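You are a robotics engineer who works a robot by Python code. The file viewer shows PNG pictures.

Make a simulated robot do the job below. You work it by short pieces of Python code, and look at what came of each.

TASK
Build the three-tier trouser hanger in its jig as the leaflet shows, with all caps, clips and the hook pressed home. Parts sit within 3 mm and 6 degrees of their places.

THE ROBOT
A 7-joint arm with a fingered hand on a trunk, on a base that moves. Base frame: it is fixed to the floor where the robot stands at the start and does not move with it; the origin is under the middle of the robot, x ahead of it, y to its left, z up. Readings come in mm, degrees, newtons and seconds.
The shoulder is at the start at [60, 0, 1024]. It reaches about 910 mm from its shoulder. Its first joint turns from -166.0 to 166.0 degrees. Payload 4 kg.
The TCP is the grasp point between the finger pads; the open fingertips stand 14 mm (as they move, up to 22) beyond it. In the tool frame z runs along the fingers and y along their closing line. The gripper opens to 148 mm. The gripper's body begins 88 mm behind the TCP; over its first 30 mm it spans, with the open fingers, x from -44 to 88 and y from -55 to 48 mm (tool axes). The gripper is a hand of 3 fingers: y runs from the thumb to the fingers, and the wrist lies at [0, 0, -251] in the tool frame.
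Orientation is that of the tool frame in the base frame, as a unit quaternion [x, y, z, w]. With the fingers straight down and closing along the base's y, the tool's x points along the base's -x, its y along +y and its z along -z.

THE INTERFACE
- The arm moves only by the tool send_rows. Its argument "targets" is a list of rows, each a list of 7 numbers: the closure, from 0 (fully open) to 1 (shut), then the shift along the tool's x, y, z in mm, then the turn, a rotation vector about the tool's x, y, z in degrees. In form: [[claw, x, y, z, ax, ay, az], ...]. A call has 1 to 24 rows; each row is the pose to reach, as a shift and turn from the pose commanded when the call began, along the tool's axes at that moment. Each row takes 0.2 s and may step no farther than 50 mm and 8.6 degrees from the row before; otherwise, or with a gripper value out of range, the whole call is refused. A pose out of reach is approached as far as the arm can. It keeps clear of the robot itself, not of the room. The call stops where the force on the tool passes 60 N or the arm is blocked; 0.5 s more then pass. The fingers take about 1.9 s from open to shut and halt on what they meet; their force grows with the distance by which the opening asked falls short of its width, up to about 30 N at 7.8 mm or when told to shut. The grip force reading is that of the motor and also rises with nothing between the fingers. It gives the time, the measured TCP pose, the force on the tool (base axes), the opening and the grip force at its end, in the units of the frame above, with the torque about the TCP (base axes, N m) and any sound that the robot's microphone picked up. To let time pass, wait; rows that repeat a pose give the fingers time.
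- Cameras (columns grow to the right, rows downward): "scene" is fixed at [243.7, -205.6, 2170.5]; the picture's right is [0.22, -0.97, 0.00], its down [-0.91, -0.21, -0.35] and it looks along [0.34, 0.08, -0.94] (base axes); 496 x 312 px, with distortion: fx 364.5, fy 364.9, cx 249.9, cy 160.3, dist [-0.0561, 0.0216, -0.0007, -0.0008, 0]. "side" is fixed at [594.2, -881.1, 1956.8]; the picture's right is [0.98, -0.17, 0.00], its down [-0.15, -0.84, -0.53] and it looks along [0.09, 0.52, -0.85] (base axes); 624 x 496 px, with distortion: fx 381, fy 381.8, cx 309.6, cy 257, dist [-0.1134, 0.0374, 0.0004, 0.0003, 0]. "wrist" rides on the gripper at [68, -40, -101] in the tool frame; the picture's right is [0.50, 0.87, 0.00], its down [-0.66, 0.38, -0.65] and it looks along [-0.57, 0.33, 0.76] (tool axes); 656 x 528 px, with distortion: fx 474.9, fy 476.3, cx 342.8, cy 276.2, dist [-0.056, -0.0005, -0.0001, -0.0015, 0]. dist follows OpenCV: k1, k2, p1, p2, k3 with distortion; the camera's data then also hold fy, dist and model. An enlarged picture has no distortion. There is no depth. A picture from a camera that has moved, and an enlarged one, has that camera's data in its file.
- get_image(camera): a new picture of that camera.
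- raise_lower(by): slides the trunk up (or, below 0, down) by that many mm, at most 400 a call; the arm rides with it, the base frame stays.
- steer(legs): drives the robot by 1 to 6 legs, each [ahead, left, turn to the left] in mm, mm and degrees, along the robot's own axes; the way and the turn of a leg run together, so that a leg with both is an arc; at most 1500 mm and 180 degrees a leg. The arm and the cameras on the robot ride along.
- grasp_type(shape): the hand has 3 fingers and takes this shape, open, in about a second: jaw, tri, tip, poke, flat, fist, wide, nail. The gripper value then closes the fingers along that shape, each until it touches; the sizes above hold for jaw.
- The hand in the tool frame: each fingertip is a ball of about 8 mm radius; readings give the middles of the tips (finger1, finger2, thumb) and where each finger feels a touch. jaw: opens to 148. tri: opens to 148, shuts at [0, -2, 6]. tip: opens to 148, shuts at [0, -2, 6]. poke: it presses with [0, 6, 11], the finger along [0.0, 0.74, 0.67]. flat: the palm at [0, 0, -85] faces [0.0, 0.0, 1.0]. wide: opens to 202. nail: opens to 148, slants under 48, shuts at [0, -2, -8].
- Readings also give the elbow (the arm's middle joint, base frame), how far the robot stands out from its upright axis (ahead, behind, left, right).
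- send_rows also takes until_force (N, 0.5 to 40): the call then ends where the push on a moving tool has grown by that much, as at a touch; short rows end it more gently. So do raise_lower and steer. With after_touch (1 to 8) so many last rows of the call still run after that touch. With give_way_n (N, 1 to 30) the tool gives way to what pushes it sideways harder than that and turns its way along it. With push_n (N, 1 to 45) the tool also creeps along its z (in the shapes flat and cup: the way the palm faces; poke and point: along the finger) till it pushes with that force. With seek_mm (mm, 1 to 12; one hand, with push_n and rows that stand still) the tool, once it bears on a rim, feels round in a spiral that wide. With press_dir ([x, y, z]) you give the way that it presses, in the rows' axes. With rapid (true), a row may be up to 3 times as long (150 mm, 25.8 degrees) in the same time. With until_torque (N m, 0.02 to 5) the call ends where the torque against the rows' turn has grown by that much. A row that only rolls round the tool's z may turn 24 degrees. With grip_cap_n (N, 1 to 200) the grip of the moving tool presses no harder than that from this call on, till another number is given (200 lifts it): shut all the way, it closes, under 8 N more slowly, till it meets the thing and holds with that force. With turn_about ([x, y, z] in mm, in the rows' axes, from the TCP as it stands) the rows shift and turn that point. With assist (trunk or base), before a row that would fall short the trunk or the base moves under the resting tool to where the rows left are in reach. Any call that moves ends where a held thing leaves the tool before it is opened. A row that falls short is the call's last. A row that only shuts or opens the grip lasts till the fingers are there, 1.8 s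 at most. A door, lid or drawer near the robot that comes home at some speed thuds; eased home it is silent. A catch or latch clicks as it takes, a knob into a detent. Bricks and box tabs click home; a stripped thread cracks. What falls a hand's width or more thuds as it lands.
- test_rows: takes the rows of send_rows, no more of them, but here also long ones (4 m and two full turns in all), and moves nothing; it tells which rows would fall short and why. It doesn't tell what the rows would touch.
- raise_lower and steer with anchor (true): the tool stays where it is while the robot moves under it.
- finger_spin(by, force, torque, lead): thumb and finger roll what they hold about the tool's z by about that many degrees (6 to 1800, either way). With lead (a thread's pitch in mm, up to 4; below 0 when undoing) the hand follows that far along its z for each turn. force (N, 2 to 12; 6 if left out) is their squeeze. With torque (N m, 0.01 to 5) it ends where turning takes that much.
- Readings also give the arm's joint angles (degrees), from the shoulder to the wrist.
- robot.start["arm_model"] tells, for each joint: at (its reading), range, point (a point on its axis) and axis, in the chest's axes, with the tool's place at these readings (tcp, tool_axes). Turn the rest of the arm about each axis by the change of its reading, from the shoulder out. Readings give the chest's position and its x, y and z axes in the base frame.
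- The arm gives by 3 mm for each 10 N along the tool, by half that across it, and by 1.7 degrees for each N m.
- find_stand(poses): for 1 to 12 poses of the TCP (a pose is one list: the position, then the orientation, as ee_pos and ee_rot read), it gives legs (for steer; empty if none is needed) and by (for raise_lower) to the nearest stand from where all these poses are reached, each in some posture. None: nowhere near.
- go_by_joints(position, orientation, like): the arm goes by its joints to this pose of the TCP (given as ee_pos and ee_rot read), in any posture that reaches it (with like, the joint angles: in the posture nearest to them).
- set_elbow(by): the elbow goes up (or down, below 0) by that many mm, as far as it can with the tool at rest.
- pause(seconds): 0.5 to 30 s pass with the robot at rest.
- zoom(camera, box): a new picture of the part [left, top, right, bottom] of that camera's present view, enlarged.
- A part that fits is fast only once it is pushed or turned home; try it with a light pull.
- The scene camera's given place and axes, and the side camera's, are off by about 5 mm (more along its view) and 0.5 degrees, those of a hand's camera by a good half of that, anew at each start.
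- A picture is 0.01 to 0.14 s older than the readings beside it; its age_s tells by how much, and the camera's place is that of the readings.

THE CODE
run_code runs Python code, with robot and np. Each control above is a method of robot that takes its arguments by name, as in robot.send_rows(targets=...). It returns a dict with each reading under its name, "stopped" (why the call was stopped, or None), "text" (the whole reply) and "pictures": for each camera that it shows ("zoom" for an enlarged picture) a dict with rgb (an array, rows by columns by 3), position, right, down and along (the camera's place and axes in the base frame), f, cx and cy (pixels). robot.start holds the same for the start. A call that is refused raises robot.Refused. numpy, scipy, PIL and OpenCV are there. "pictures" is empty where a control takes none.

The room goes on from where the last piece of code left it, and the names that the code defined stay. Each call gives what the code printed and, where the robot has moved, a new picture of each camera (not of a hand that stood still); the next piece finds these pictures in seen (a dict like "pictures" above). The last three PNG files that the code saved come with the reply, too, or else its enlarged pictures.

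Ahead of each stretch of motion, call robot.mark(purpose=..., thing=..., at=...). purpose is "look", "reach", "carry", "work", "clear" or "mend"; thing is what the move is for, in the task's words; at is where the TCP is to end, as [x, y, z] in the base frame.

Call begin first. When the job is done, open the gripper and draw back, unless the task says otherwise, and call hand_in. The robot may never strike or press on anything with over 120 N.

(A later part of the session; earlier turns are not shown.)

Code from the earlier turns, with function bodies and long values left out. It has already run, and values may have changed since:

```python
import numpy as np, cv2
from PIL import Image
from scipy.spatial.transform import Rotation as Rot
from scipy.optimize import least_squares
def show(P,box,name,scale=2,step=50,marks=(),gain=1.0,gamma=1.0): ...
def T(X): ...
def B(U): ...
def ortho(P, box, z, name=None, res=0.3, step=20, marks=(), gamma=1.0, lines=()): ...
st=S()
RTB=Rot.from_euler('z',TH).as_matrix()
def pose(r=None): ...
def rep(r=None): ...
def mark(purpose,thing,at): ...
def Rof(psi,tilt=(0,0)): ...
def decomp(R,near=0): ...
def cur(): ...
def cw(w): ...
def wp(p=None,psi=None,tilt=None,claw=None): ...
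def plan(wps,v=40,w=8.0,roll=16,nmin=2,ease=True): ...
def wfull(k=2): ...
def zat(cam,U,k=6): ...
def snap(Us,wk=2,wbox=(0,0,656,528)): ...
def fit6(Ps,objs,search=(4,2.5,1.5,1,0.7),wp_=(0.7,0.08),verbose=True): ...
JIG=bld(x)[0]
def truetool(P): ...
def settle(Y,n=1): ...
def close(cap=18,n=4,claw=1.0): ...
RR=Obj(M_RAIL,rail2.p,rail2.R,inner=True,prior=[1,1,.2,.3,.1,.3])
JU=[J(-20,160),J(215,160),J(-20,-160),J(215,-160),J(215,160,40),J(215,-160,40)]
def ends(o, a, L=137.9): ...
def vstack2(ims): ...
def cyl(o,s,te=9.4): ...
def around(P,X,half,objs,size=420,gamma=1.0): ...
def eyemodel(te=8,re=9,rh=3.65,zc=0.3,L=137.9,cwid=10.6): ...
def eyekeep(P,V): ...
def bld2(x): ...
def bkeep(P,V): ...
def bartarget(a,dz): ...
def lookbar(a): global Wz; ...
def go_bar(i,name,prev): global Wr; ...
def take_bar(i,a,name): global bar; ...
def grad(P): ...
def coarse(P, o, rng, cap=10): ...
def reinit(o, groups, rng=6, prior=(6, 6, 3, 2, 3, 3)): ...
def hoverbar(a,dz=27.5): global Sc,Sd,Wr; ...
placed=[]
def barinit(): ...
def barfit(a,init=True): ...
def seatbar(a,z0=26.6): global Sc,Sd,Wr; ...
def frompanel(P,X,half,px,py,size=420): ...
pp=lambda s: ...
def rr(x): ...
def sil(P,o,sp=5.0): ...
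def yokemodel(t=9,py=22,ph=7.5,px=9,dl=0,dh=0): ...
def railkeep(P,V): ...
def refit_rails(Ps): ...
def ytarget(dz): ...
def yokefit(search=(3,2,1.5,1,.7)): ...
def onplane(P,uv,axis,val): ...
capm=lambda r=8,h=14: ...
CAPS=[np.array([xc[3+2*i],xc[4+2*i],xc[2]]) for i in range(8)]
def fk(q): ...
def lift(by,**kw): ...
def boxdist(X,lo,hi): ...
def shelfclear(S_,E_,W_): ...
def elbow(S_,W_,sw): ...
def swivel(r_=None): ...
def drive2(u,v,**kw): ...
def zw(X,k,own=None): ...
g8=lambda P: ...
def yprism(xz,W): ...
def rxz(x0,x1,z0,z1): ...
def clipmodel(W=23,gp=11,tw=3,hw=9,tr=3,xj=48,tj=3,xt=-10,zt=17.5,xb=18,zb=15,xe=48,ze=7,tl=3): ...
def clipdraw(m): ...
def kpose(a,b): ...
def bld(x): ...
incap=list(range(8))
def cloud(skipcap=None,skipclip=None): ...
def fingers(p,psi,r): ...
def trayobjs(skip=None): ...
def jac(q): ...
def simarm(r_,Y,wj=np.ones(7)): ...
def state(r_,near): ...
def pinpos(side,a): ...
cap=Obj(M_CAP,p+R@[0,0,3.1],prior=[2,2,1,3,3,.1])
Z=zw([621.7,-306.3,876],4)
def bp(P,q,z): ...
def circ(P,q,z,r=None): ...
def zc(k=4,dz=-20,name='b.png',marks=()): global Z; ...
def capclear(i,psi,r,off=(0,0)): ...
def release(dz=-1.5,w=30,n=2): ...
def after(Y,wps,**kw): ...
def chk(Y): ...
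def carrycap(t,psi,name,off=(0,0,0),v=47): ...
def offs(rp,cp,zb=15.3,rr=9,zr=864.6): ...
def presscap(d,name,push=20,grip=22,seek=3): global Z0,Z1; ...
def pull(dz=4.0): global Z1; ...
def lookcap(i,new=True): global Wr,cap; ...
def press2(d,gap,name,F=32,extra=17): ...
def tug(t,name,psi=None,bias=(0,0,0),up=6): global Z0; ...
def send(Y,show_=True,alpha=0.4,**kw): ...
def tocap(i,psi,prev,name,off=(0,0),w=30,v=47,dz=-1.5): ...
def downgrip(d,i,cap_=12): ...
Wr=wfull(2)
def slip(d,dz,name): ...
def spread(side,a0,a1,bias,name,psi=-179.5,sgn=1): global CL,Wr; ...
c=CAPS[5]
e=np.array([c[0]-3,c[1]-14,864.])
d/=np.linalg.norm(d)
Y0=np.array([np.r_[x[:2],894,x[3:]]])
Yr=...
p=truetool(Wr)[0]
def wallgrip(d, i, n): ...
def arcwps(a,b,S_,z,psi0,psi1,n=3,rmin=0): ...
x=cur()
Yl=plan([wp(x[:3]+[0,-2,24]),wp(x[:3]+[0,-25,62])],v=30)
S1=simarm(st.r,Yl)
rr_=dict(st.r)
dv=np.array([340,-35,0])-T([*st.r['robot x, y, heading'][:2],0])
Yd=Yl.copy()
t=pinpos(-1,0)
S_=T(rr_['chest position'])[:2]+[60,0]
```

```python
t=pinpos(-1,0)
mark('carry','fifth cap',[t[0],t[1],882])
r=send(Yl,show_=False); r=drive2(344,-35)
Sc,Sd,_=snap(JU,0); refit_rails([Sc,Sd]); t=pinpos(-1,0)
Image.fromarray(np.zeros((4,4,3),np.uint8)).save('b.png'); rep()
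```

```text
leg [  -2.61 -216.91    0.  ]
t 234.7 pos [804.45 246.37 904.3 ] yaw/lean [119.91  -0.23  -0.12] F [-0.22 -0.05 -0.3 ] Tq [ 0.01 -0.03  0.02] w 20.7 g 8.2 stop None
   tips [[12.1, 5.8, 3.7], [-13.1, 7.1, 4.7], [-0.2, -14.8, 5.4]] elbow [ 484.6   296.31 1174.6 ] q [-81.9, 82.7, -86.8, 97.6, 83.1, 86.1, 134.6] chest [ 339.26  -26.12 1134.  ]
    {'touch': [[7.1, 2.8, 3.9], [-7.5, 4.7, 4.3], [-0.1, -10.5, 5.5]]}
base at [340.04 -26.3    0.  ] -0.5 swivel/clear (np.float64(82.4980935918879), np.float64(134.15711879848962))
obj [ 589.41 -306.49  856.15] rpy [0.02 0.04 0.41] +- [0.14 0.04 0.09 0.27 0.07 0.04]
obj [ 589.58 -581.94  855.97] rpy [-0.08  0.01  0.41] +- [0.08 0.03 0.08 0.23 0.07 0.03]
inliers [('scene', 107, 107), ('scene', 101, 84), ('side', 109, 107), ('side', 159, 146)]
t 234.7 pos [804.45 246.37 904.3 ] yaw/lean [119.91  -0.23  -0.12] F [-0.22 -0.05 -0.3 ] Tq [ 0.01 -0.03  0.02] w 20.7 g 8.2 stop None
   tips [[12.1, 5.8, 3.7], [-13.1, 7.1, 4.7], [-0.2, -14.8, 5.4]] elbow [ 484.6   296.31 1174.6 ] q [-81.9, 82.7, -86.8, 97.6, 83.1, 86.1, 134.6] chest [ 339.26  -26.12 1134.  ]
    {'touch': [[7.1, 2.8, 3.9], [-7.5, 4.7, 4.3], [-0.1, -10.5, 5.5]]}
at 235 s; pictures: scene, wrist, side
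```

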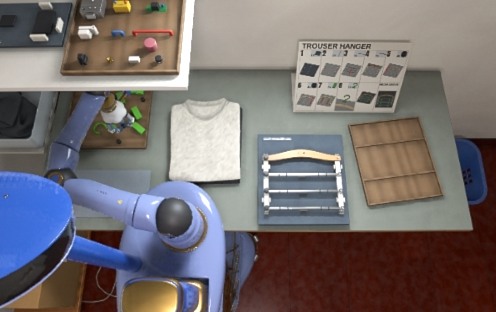

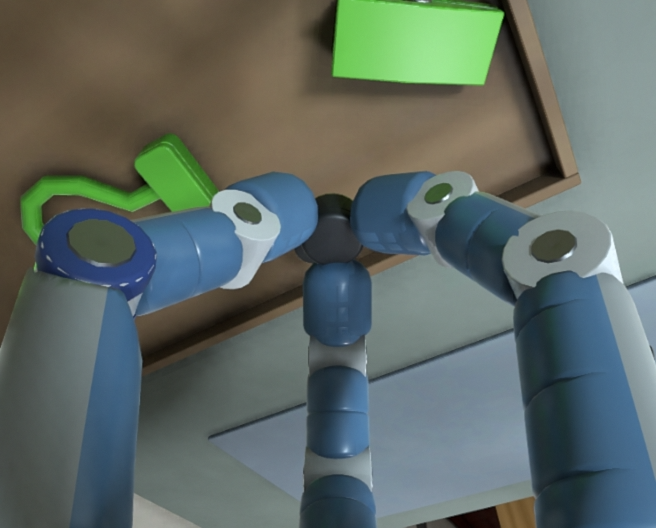

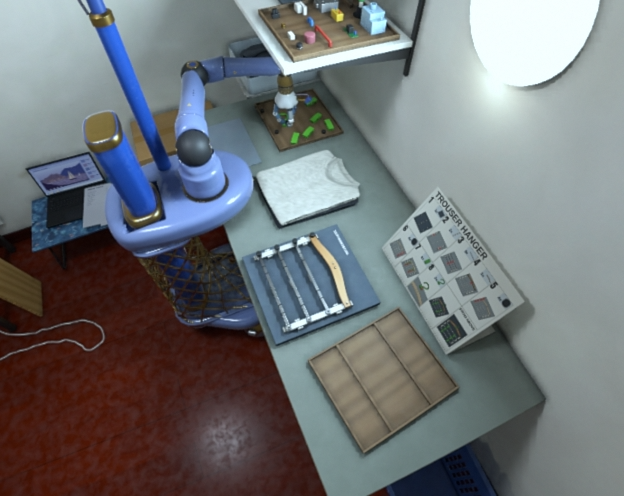

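```python
HK=[wfull(3)]; fit6([HK[0]],trayobjs(),search=(5,4,3,2,1,.7),wp_=(3,.1)); print(truetool(HK[0])[0],pose()[0])
def shoulder(): return T(st.r['chest position'])[:2]+[60,0]
def arccarry(t,psi,name,off,z=914,lift=None,v=47,zend=892.5):
    x=cur(); e=np.array([t[0],t[1],zend])+off; pre=[wp(x[:3]+[0,0,lift])] if lift else []
    W_=arcwps(x,e,shoulder(),z,x[3],psi,4)
    if lift: W_[0][0][2]=900
    Y=plan(pre+W_+[wp(e,psi,[0,0])],v=v); chk(Y); mark('carry',name,[t[0],t[1],882]); return send(settle(Y,1) if len(Y)!=24 else Y)
r=arccarry(t,-195,'fifth cap',[-1.5,0,1]); zc()
```

```text
wrist own [ 2.3  -0.56 -2.39] [ 0.01 -0.03 -0.01]
inliers [('wrist', 0, 0), ('wrist', 8, 5), ('wrist', 117, 114)]
[807.04 245.16 902.34] [804.45 246.37 904.3 ]
rows 24 end q [ 43.54  81.75 -80.72  76.45  79.71  83.04 -13.99] j7 range -13.991909370522697 128.66321404857666 min clear 77.06957947260284 min swivel 77.64269089743541
t 239.9 pos [ 489.69 -582.2   893.9 ] yaw/lean [164.89   0.     0.  ] F [-0.68  0.15 -1.2 ] Tq [-0.03 -0.02  0.03] w 20.7 g 8.0 stop None
   tips [[11.3, 6.1, 2.9], [-13.1, 7.1, 4.7], [-0.2, -14.8, 5.4]] elbow [ 615.69 -284.62 1177.7 ] q [43.5, 81.1, -80.5, 76.8, 79.1, 83.0, -13.9] chest [ 339.55  -27.11 1131.2 ]
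    {'touch': [[7.2, 3.4, 5.8], [-8.5, 5.2, 3.2], [1.0, -10.6, 4.9]], "joints allow a turn about the tool's z of": [180.0, -160.0]}
   reading-aim [-0.9   0.42  0.4 ] [ 0.    0.   -0.11]
at 240 s; pictures: scene, wrist, side, b.png
```

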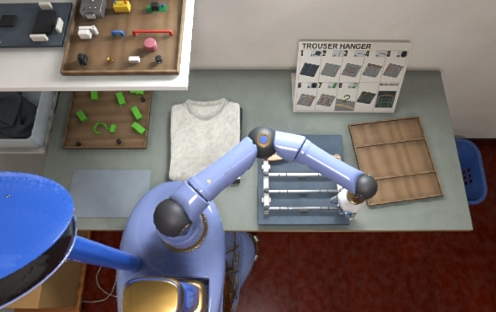

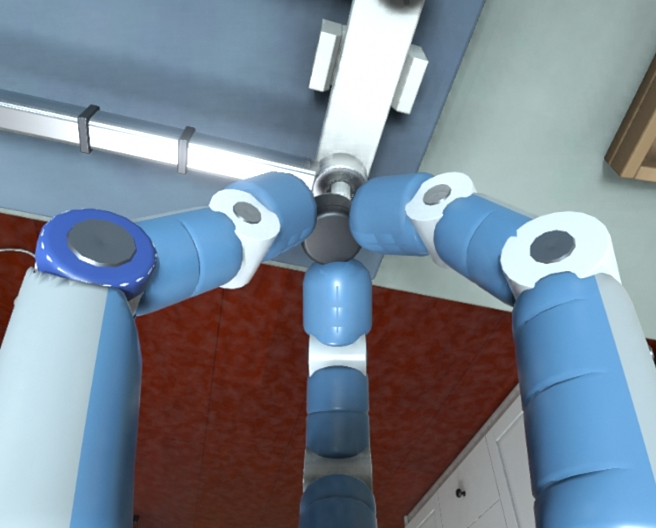

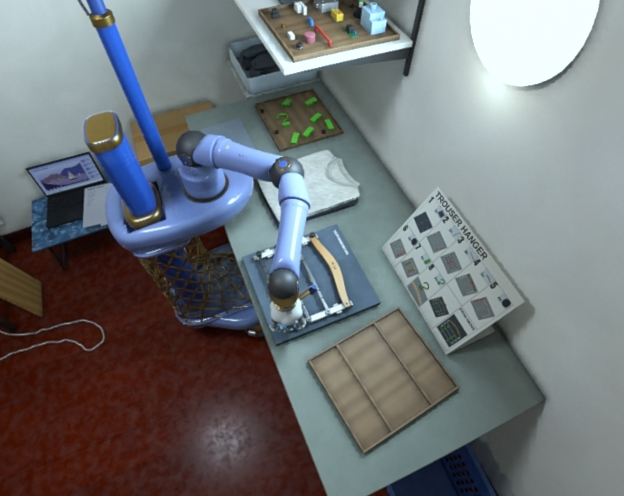

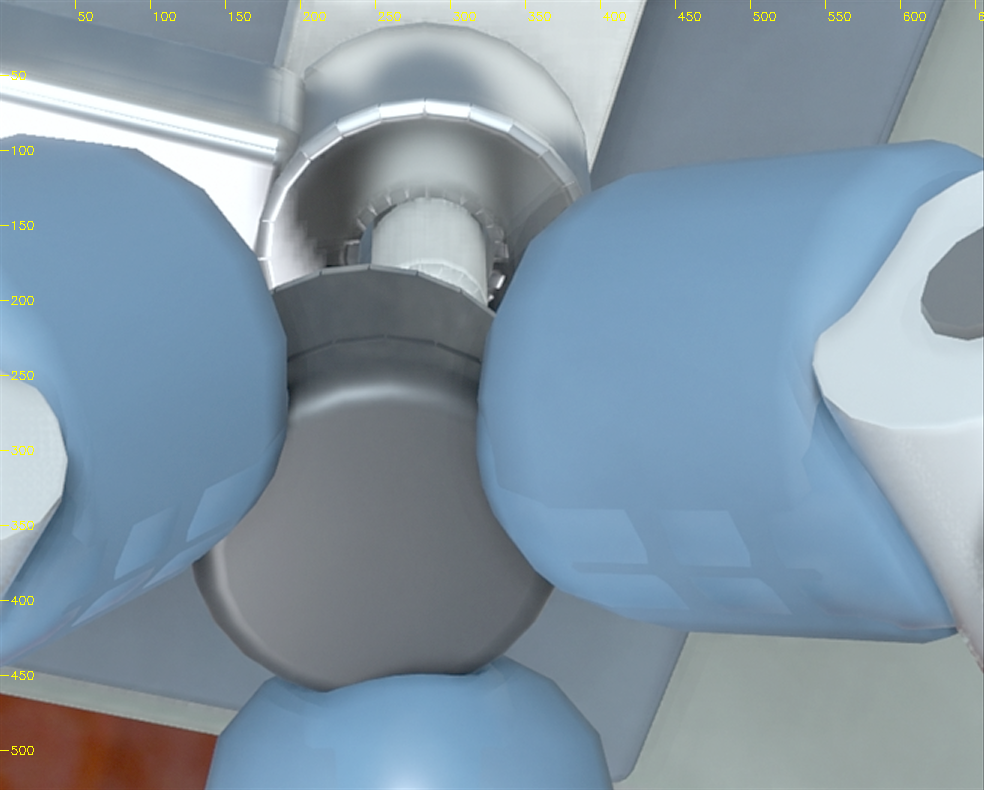

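```python
def ray(P,q):
    q=np.atleast_2d(np.array(q,float)); d=np.c_[(q[:,0]-P.cx)/P.f,(q[:,1]-P.cy)/P.f,np.ones(len(q))]@P.R.T
    return T(P.pos),d@RTB
def captilt(P,bot,mid,top,zb,hm=7.9,ht=11.3):
    pt,Rt=truetool(P)
    def rs(x):
        n=np.array([x[3],x[4],1.]); n/=np.linalg.norm(n); out=[]
        for q,h,r_ in((bot,0.15,8.75),(mid,hm,8.75),(top,ht,8.7)):
            o,d=ray(P,q); c=x[:3]+n*h; X=o+d*(((c-o)@n)/(d@n))[:,None]; out.append((np.linalg.norm(X-c,axis=1)-r_)/0.12)
        return np.r_[np.concatenate(out),(x[2]-(pt[2]-zb))/0.5]
    s=least_squares(rs,np.r_[pt[:2],pt[2]-zb,0,0]); print('cap bottom',s.x[:3],'lean deg',np.degrees(s.x[3:]),'res',np.abs(s.fun).max()*0.12); return s.x
pt,Rt=truetool(Z)
cx_=captilt(Z,[(183,193),(214,180),(246,176),(279,180),(308,192),(329,208)],[(192,240),(223,227),(257,224),(290,229),(318,240)],[(129,376),(136,402),(152,425),(172,444),(200,458),(368,392),(356,412),(340,430),(318,446)],16.3)
rg=circ(Z,[(171,172),(174,146),(184,122),(202,99),(224,81),(252,70),(283,66),(313,69),(342,80),(366,100),(384,122)],864.6,9); print(rg,circ(Z,[(171,172),(174,146),(184,122),(202,99),(224,81),(252,70),(283,66),(313,69),(342,80),(366,100),(384,122)],864.6),pt)
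print('shift',rg[0]-cx_[:2],'right',RTB.T@Z.R[:,0])
Wr=wfull(2); fit6([Wr],[RR,JIG],search=(4,3,2,1.5,1,.7),wp_=(2.5,.1)); print(truetool(Wr)[0],t)
Image.fromarray(np.zeros((4,4,3),np.uint8)).save('b.png')
```

```text
cap bottom [ 487.71 -580.48  877.58] lean deg [ 7.24 -3.09] res 0.11319754299398888
(array([ 490.36, -583.12]), np.float64(0.19)) (array([ 490.61, -582.98,    8.78]), np.float64(0.11)) [ 490.66 -582.73  893.82]
shift [ 2.65 -2.64] right [ 0.26 -0.97  0.01]
wrist own [0.15 1.17 4.5 ] [ 0.01  0.   -0.02]
inliers [('wrist', 227, 220)]
[ 490.8  -581.52  898.32] [ 492.09 -582.62  872.73]
at 240 s; pictures: none, as the robot has not moved
```

```python
def slip2(cx_,target,name,k=0.8,zend=867.0):
    x=cur(); pt,Rt=truetool(Z); off=x[:3]-pt
    n=np.array([cx_[3],cx_[4],1.]); n/=np.linalg.norm(n); dR=Rot.from_rotvec(k*np.cross(n,[0,0,1.])).as_matrix()
    psi,tl=decomp(dR@Rof(x[3],x[4:6]),x[3]); rel=dR@(pt-cx_[:3])
    P_=lambda z:np.r_[np.r_[target,z]+rel+off,psi,tl,x[6]]
    z0=min(cx_[2],876.0); rows=[(x+P_(z0))/2,P_(z0)] if np.linalg.norm(tl-x[4:6])>3 else [P_(z0)]
    z=z0
    while z>zend+0.1: z=max(zend,z-2.3); rows.append(P_(z))
    mark('carry',name,rows[-1][:3]); return send(np.array(rows),alpha=0,until_force=3)
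r=slip2(cx_,np.array([490.36-0.4,-583.12-0.3]),'fifth cap'); zc()
```

```text
t 241.4 pos [ 491.19 -585.1   887.8 ] yaw/lean [164.86   5.62  -2.1 ] F [ 0.53 -0.84 -1.2 ] Tq [-0.04 -0.02 -0.01] w 20.0 g 10.2 stop stopped in row 5: the force on the tool changed by as much as was asked; the commanded pose now lies on the row's line, as far along as the tool got
   tips [[10.9, 5.6, 3.2], [-12.0, 7.4, 2.8], [-0.2, -14.8, 5.4]] elbow [ 608.88 -288.93 1189.1 ] q [44.7, 79.2, -77.5, 80.2, 83.0, 81.1, -18.6] chest [ 339.5   -27.31 1131.2 ]
    {'touch': [[7.3, 3.4, 7.1], [-7.4, 4.3, 4.2], [0.7, -10.4, 5.2]], "joints allow a turn about the tool's z of": [190.0, -150.0], 'stopped in row 5': "the force on the tool changed by as much as was asked; the commanded pose now lies on the row's line, as far along as the tool got"}
at 241 s; pictures: scene, wrist, side, b.png
```

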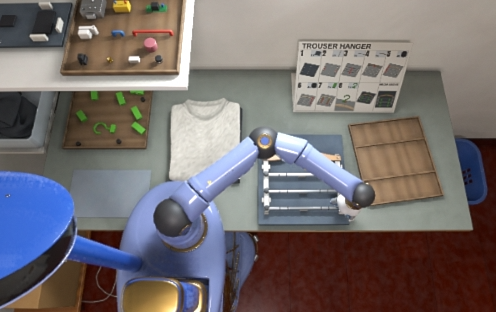

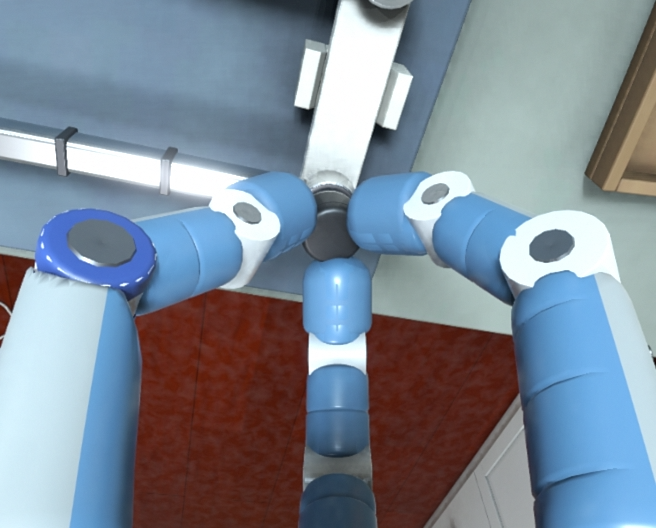

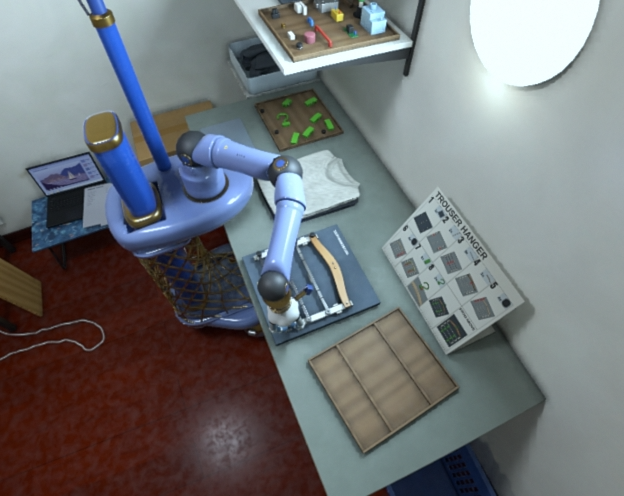

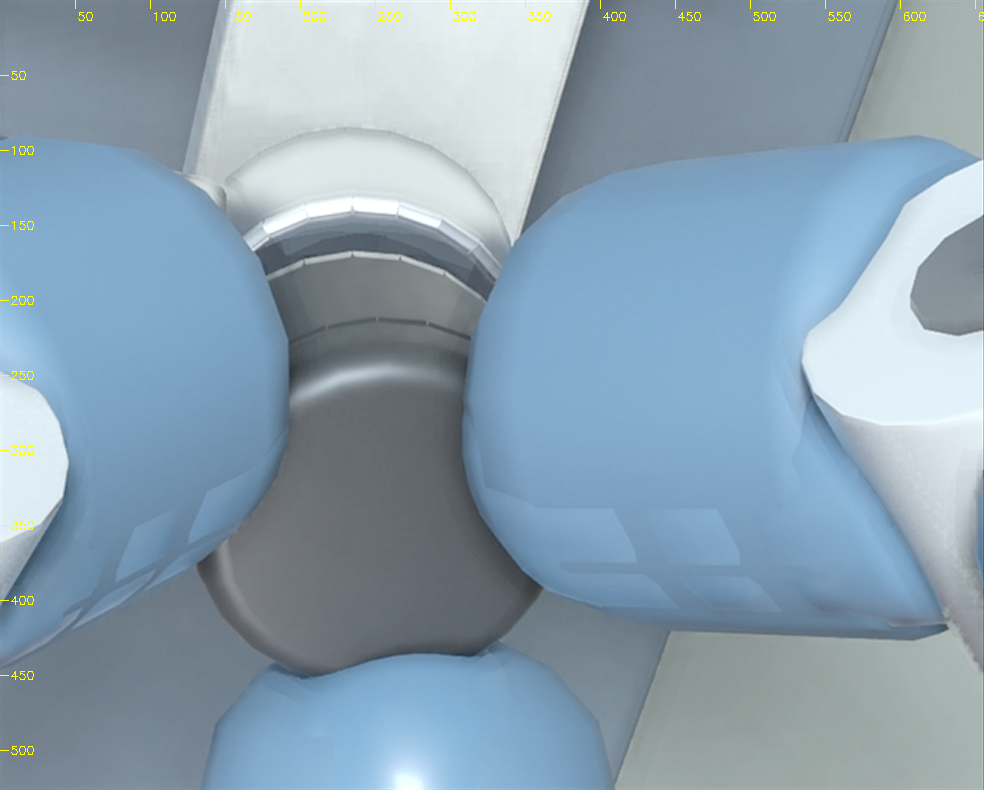

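```python
pt,Rt=truetool(Z)
cx_=captilt(Z,[(177,185),(202,173),(235,168),(267,171),(297,182),(322,199)],[(193,227),(218,218),(251,212),(284,215),(312,224)],[(132,378),(142,400),(157,420),(178,439),(204,451),(360,396),(348,412),(330,427)],16.3)
rp_=[(163,160),(175,148),(202,136),(235,131),(266,133),(295,144),(319,162),(334,180)]
rg=circ(Z,rp_,864.6,9); print(rg,circ(Z,rp_,864.6),pt); print('shift',rg[0]-cx_[:2])
Sc,Sd,Wr=snap(JU,2); fit6([Wr],[RR,JIG,placed[2]],search=(4,3,2,1.5,1,.7),wp_=(2.5,.1)); print(truetool(Wr)[0],t)
A=zat('side',[492,-582,872],6); Image.fromarray(show(A,[212,168,412,328],None,scale=4,step=0,gamma=.7)).save('a.png')
```

```text
cap bottom [ 490.57 -582.62  871.52] lean deg [ 4.17 -4.15] res 0.09629313202110446
(array([ 490.21, -583.26]), np.float64(0.23)) (array([ 490.96, -583.18,    8.36]), np.float64(0.1)) [ 491.54 -584.94  888.07]
shift [-0.36 -0.64]
wrist own [2.89 1.25 4.26] [ 0.01 -0.    0.1 ]
inliers [('wrist', 155, 151), ('wrist', 35, 22)]
[ 494.47 -583.78  892.32] [ 492.09 -582.62  872.73]
at 241 s; pictures: a.png
```

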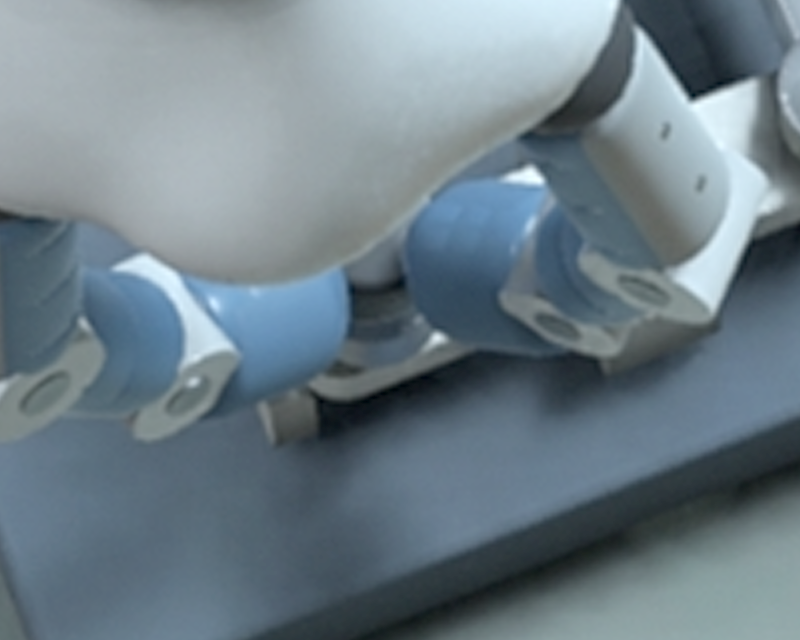

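```python
x=cur(); pt,Rt=truetool(Z); print(x,pt)
n=np.array([cx_[3],cx_[4],1.]); n/=np.linalg.norm(n); dR=Rot.from_rotvec(0.45*np.cross(n,[0,0,1.])).as_matrix()
psi,tl=decomp(dR@Rof(x[3],x[4:6]),x[3]); rel=pt-cx_[:3]; sh=dR@rel-rel+[-1.1,-0.7,0]
rows=[np.r_[x[:3]+sh+[0,0,dz],psi,tl,1] for dz in (0.5,-1,-2.5,-4,-5.5)]
mark('carry','fifth cap',rows[-1][:3]); r=send(np.array(rows),alpha=0,until_force=3.5); zc()
```

```text
[ 490.83 -584.69  887.8  -195.03   -2.45   -5.74    1.  ] [ 491.54 -584.94  888.07]
t 243.0 pos [ 489.06 -584.52  887.  ] yaw/lean [164.75   7.62  -4.  ] F [-0.42  0.4   1.  ] Tq [-0.05 -0.01 -0.02] w 17.8 g 11.2 stop stopped in row 5: the force on the tool changed by as much as was asked; the commanded pose now lies on the row's line, as far along as the tool got
   tips [[9.1, 5.4, 2.6], [-11.1, 5.0, 2.6], [-0.1, -14.3, 5.3]] elbow [ 610.5  -285.81 1191.  ] q [44.5, 78.3, -76.5, 82.9, 85.0, 79.5, -21.4] chest [ 339.35  -27.07 1131.2 ]
    {'touch': [[8.0, 3.4, 11.3], [-6.9, 1.6, 6.0], [-0.1, -8.8, 5.7]], "joints allow a turn about the tool's z of": [190.0, -150.0], 'stopped in row 5': "the force on the tool changed by as much as was asked; the commanded pose now lies on the row's line, as far along as the tool got"}
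at 243 s; pictures: scene, wrist, side, b.png
```

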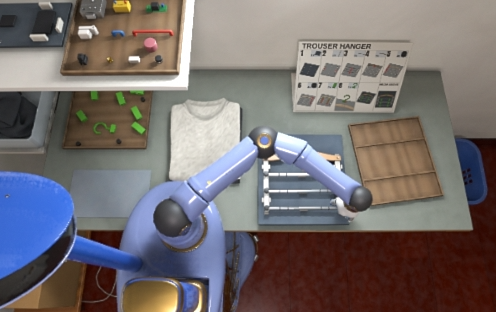

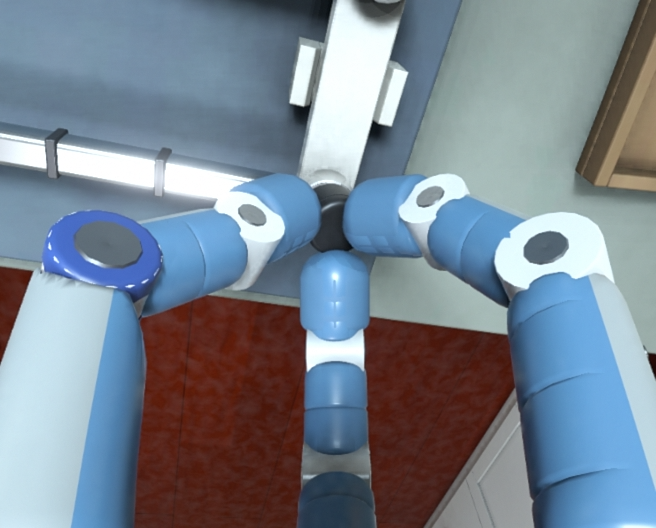

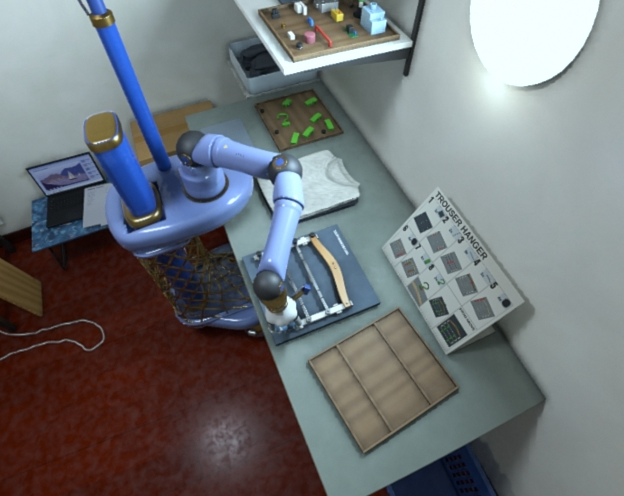

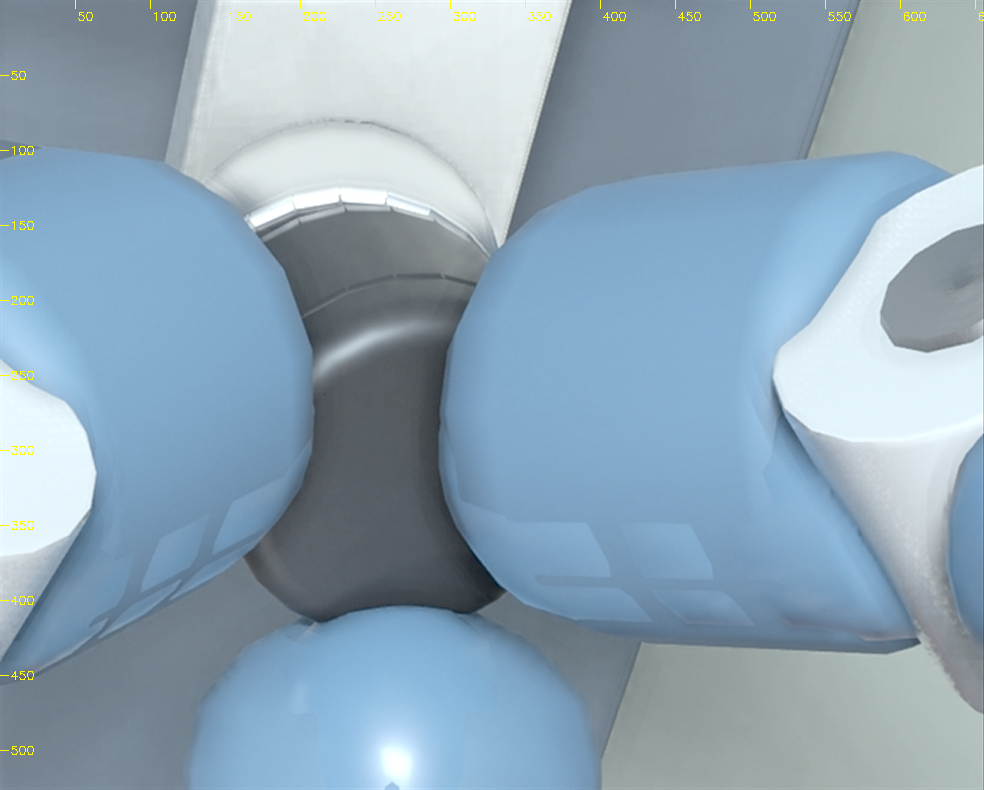

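```python
pt,Rt=truetool(Z)
for zb in (17,19,21):
    cx_=captilt(Z,[(174,157),(200,145),(230,138),(258,138),(287,146),(310,160)],[(202,209),(230,193),(263,183),(294,183),(316,188)],[(163,372),(175,392),(193,408),(208,414),(335,396),(322,405)],zb)
rp_=[(164,143),(194,130),(226,124),(258,126),(287,136),(312,152)]
rg=circ(Z,rp_,864.6,9); print(rg,pt)
A=zat('side',[492,-582,872],6); Bz=zat('scene',[492,-582,872],6)
Image.fromarray(np.hstack([show(A,[237,188,387,308],None,scale=5,step=0,gamma=.7),show(Bz,[173,96,323,216],None,scale=5,step=0,gamma=.7)])).save('a.png')
Z6=zw(pt+Rt@[0,0,13],6); Image.fromarray(show(Z6,[0,0,656,528],None,scale=1.5,step=50,gamma=.45)).save('b.png')
```

```text
cap bottom [ 490.76 -582.41  869.08] lean deg [  1.78 -14.12] res 0.21820252502143375
cap bottom [ 490.38 -582.72  868.17] lean deg [  1.59 -12.97] res 0.11020188421719368
cap bottom [ 490.   -583.01  867.28] lean deg [  1.41 -11.87] res 0.3098447653225503
(array([ 489.63, -583.34]), np.float64(0.03)) [ 489.3  -585.13  886.99]
at 243 s; pictures: a.png, b.png
```

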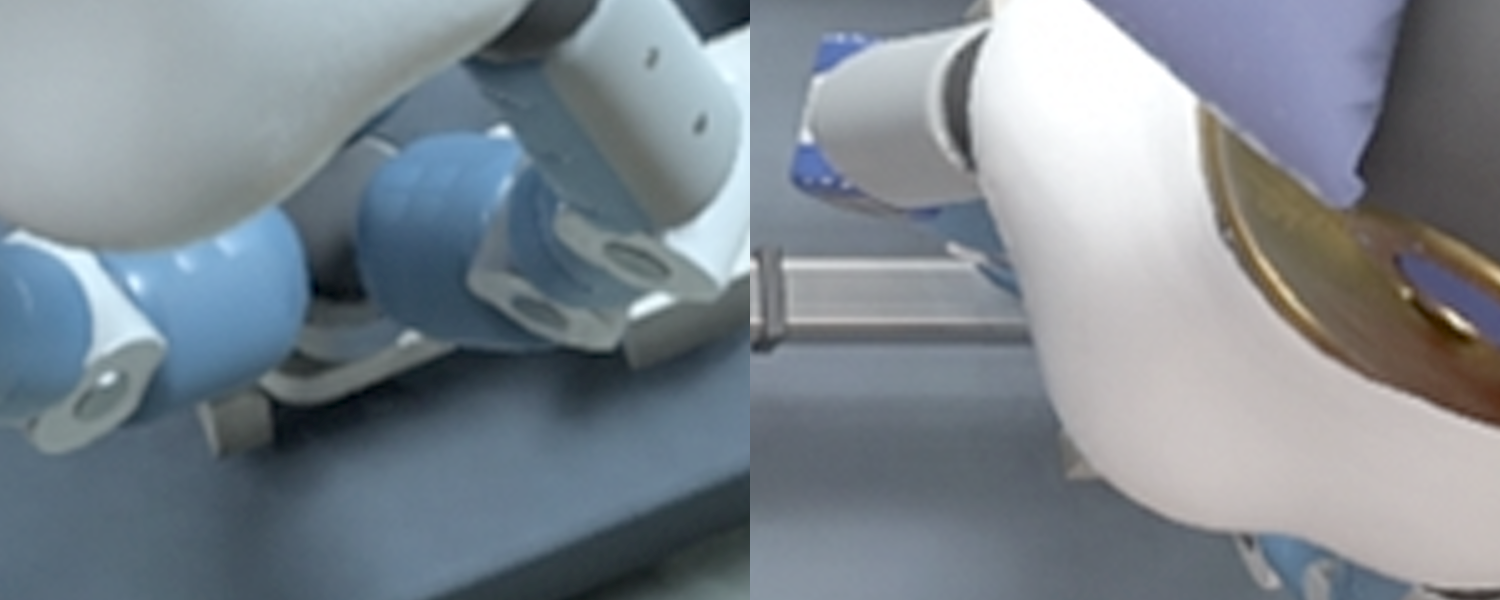

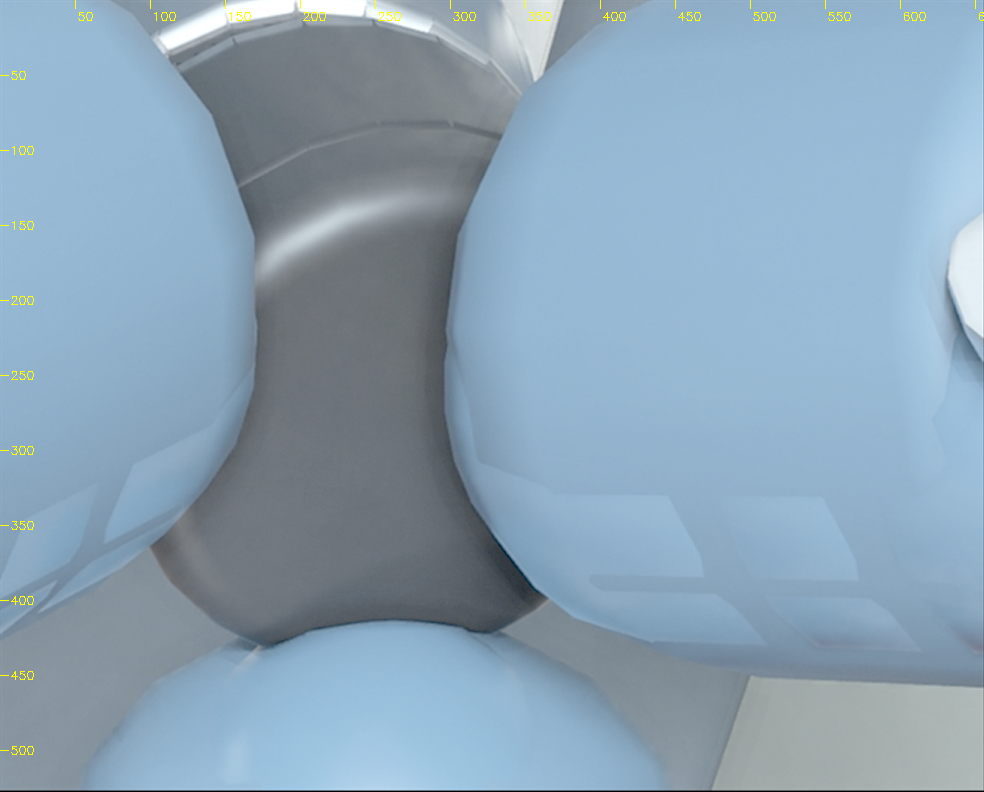

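```python
x=cur(); mark('clear','fifth cap',x[:3]+[0,0,18])
Y1=release(0.5,32); Y2=after(Y1,[wp(x[:3]+[1.5,2,17],None,[0,0])],v=10)
r=send(np.vstack([Y1,Y2]))
p,R=pose(); Z=zw([490.5,-583,871],5); Image.fromarray(show(Z,[0,0,656,528],None,scale=1.3,step=50,gamma=.55)).save('b.png')
```

```text
t 245.2 pos [ 489.6  -583.51  903.1 ] yaw/lean [164.89  -0.19   0.17] F [0.65 0.16 0.3 ] Tq [-0.   -0.01 -0.03] w 32.8 g 0.0 stop None
   tips [[20.8, 12.1, 6.2], [-19.9, 12.0, 6.6], [0.0, -23.4, 5.3]] elbow [ 613.1  -284.75 1185.2 ] q [43.9, 79.6, -79.9, 76.3, 77.2, 82.8, -13.6] chest [ 339.41  -27.28 1131.3 ]
    {"joints allow a turn about the tool's z of": [180.0, -160.0]}
   reading-aim [-1.09 -0.66 -0.6 ] [ 0.17  0.2  -0.13]
at 245 s; pictures: scene, wrist, side, b.png
```

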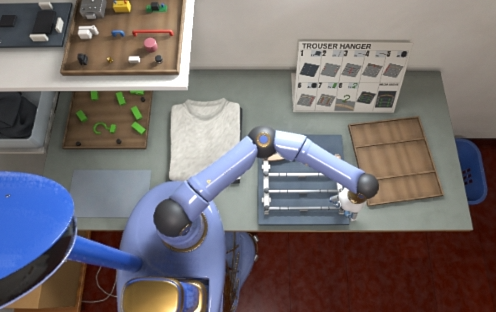

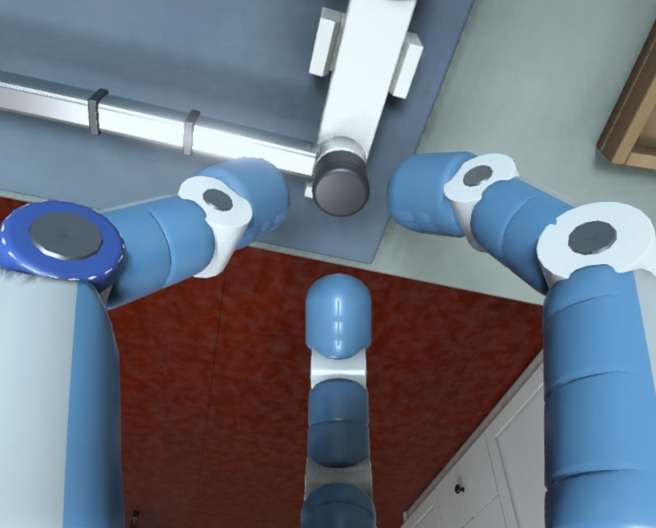

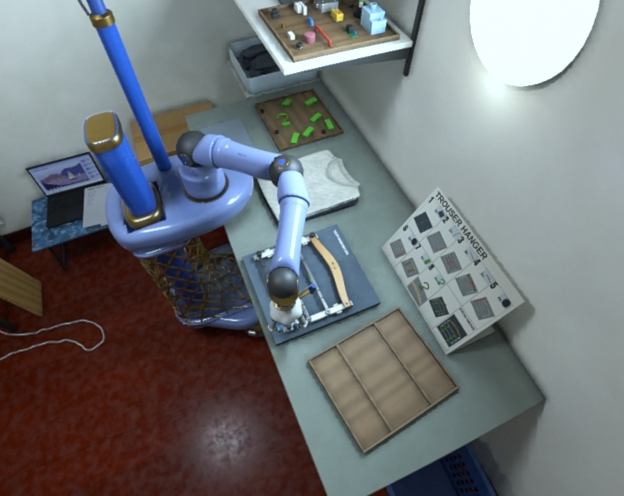

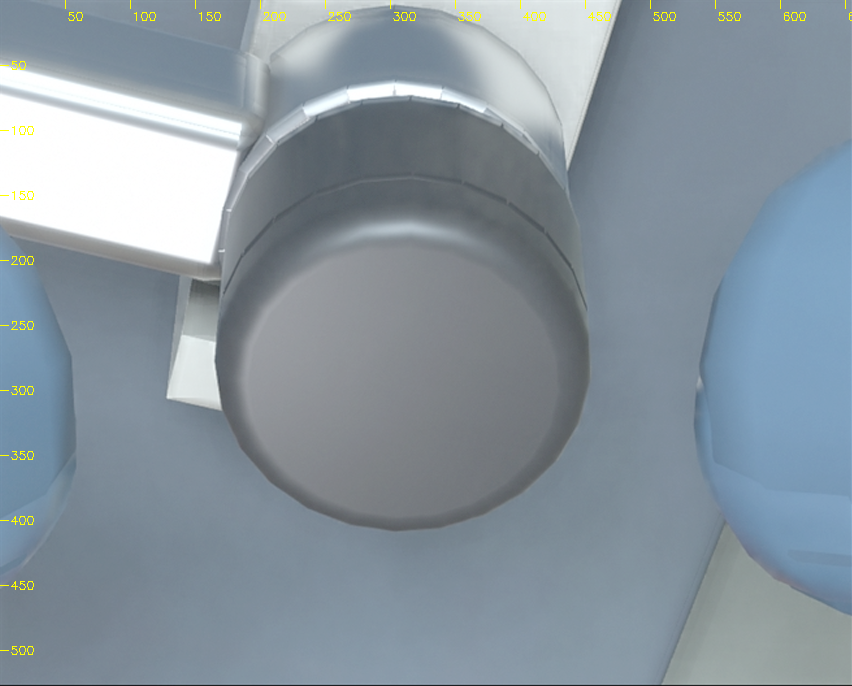

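```python
def arcreach(e,psi,w,name,at,pre=(),z=915,v=48):
    x=cur(); e=np.array(e,float)
    W_=arcwps(x,e,shoulder(),z,x[3],psi,4); W_[-1][0][2]=900
    W_=[(p,s,[0,0] if k==0 else None,cw(w) if k==2 else None) for k,(p,s,_,_) in enumerate(W_)]
    Y=plan(list(pre)+W_+[wp(e,psi,[0,0],cw(w))],v=v); chk(Y); mark('reach',name,at)
    return send(settle(Y,1) if len(Y)!=24 else Y)
c=CAPS[6]; e=np.array([c[0]+14-2,c[1]+1,864.])
r=arcreach(e,-150,44,'sixth cap',[c[0]+6,c[1],841])
lookcap(6); p=truetool(Wr)[0]; print('tool',p,'cap',cap.p,'cap-tool',cap.p-p,'tool-aim',p-e)
ortho(Wr,[730,790,415,475],835.7,'b.png',res=0.1,step=5,marks=[(743.8,444),(cap.p[0],cap.p[1],8.75)],gamma=.6);
```

```text
rows 36 end q [-82.46  84.08 -76.85  63.32  78.69  81.04  80.41] j7 range -11.399240550268605 80.41201322906831 min clear 71.19166392366088 min swivel 75.5476981288238
t 250.5 pos [968.66 101.73 913.5 ] yaw/lean [-163.27    0.     -0.11] F [-0.03 -0.61  0.5 ] Tq [ 0.02 -0.   -0.03] w 44.4 g 0.1 stop None
   tips [[26.3, 15.1, 6.3], [-26.4, 15.4, 5.0], [0.5, -29.9, 5.3]] elbow [ 654.43  187.51 1185.7 ] q [-46.9, 79.4, -80.1, 69.7, 76.5, 84.5, 51.7] chest [ 339.64  -27.13 1130.7 ]
    {"joints allow a turn about the tool's z of": [120.0, -230.0]}
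   reading-aim [-2.84 -4.97 -0.57] [-0.11 -0.   -0.23]
t 253.3 pos [767.74 443.77 863.7 ] yaw/lean [-149.99    0.02   -0.11] F [ 0.03 -0.31  0.  ] Tq [ 0.    0.   -0.01] w 44.4 g 0.1 stop None
   tips [[26.3, 15.1, 6.3], [-26.4, 15.4, 5.0], [0.9, -29.8, 4.7]] elbow [ 476.09  301.31 1158.1 ] q [-83.0, 84.4, -77.3, 64.3, 79.1, 81.1, 80.1] chest [ 340.81  -26.06 1133.9 ]
    {"joints allow a turn about the tool's z of": [90.0, -260.0]}
   reading-aim [-0.61 -1.66 -0.3 ] [-0.11 -0.02  0.01]
tool [771.28 443.4  863.43] cap [756.29 445.11 837.71] cap-tool [-15.     1.7  -25.72] tool-aim [ 2.93 -2.02 -0.57]
at 253 s; pictures: scene, wrist, side, a.png, b.png
```

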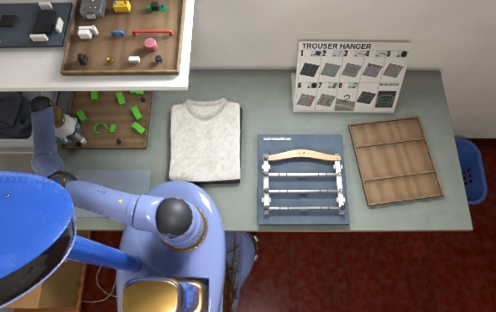

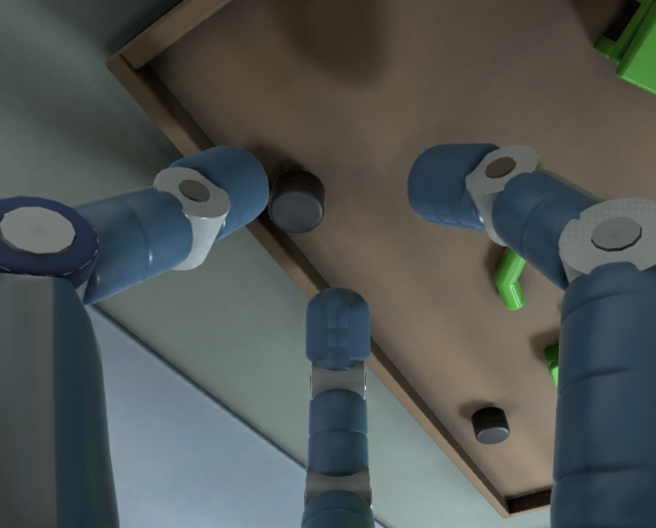

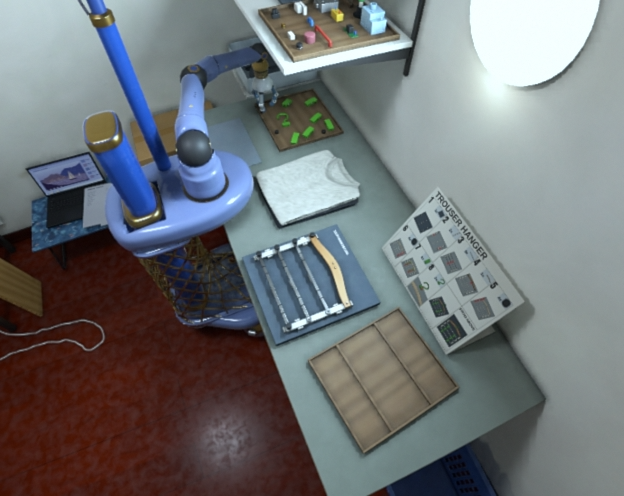

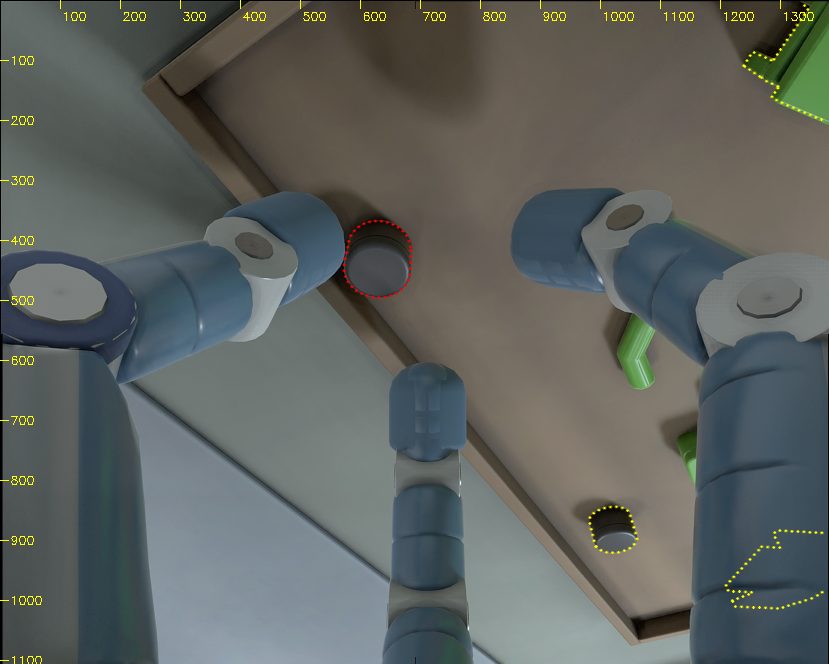

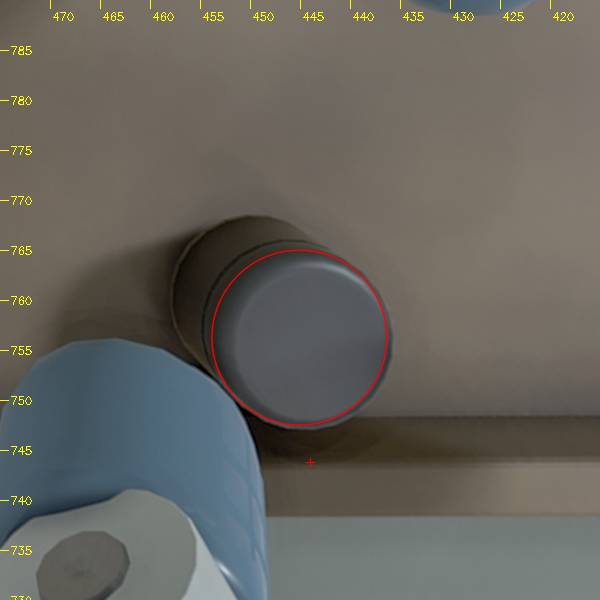

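```python
x=cur(); p=x[:3]+[-0.7,1.2,-22.3]; n=np.array([-1.,0,0])
r=send(plan([wp([p[0],p[1],x[2]-8]),wp(p)],v=9),alpha=0,until_force=4,grip_cap_n=12)
if not(r['stopped'] and pose()[0][2]>844):
    x=cur(); rows=[np.r_[x[:3]+n*s,x[3:6],cw(2*(rr-8))] for s,rr in((3.5,25),(6.6,21.3),(8.0,18.5),(7.0,16.5),(5.5,15.5))]
    r=send(np.array(rows),alpha=0)
zc()
```

```text
t 254.6 pos [768.31 446.72 843.2 ] yaw/lean [-150.14   -0.1    -0.13] F [-0.06  0.63 -0.1 ] Tq [-0.02 -0.02 -0.01] w 44.4 g 0.0 stop None
   tips [[26.3, 15.1, 6.3], [-26.4, 15.4, 5.0], [0.9, -29.8, 4.7]] elbow [ 484.93  300.95 1146.9 ] q [-82.3, 85.9, -75.8, 62.9, 79.6, 79.3, 80.8] chest [ 340.85  -25.87 1134.  ]
    {"joints allow a turn about the tool's z of": [90.0, -260.0]}
   reading-aim [0.9  0.76 1.62] [-0.1   0.1  -0.14]
t 256.2 pos [760.62 446.71 842.9 ] yaw/lean [-149.99    0.      0.  ] F [-0.18 -0.78  0.4 ] Tq [ 0.01 -0.    0.  ] w 20.1 g 8.3 stop None
   tips [[10.1, 4.9, 2.9], [-11.3, 8.1, 4.0], [0.3, -16.9, 4.4]] elbow [ 471.56  302.12 1147.5 ] q [-83.6, 85.6, -75.4, 64.6, 79.5, 78.8, 80.4] chest [ 340.75  -25.85 1134.  ]
    {'touch': [[5.2, 1.0, 3.9], [-7.2, 4.5, 4.9], [-0.3, -12.4, 4.9]], "joints allow a turn about the tool's z of": [90.0, -260.0]}
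   reading-aim [-1.29  0.75  1.32] [0.03 0.   0.01]
at 256 s; pictures: scene, wrist, side, b.png
```

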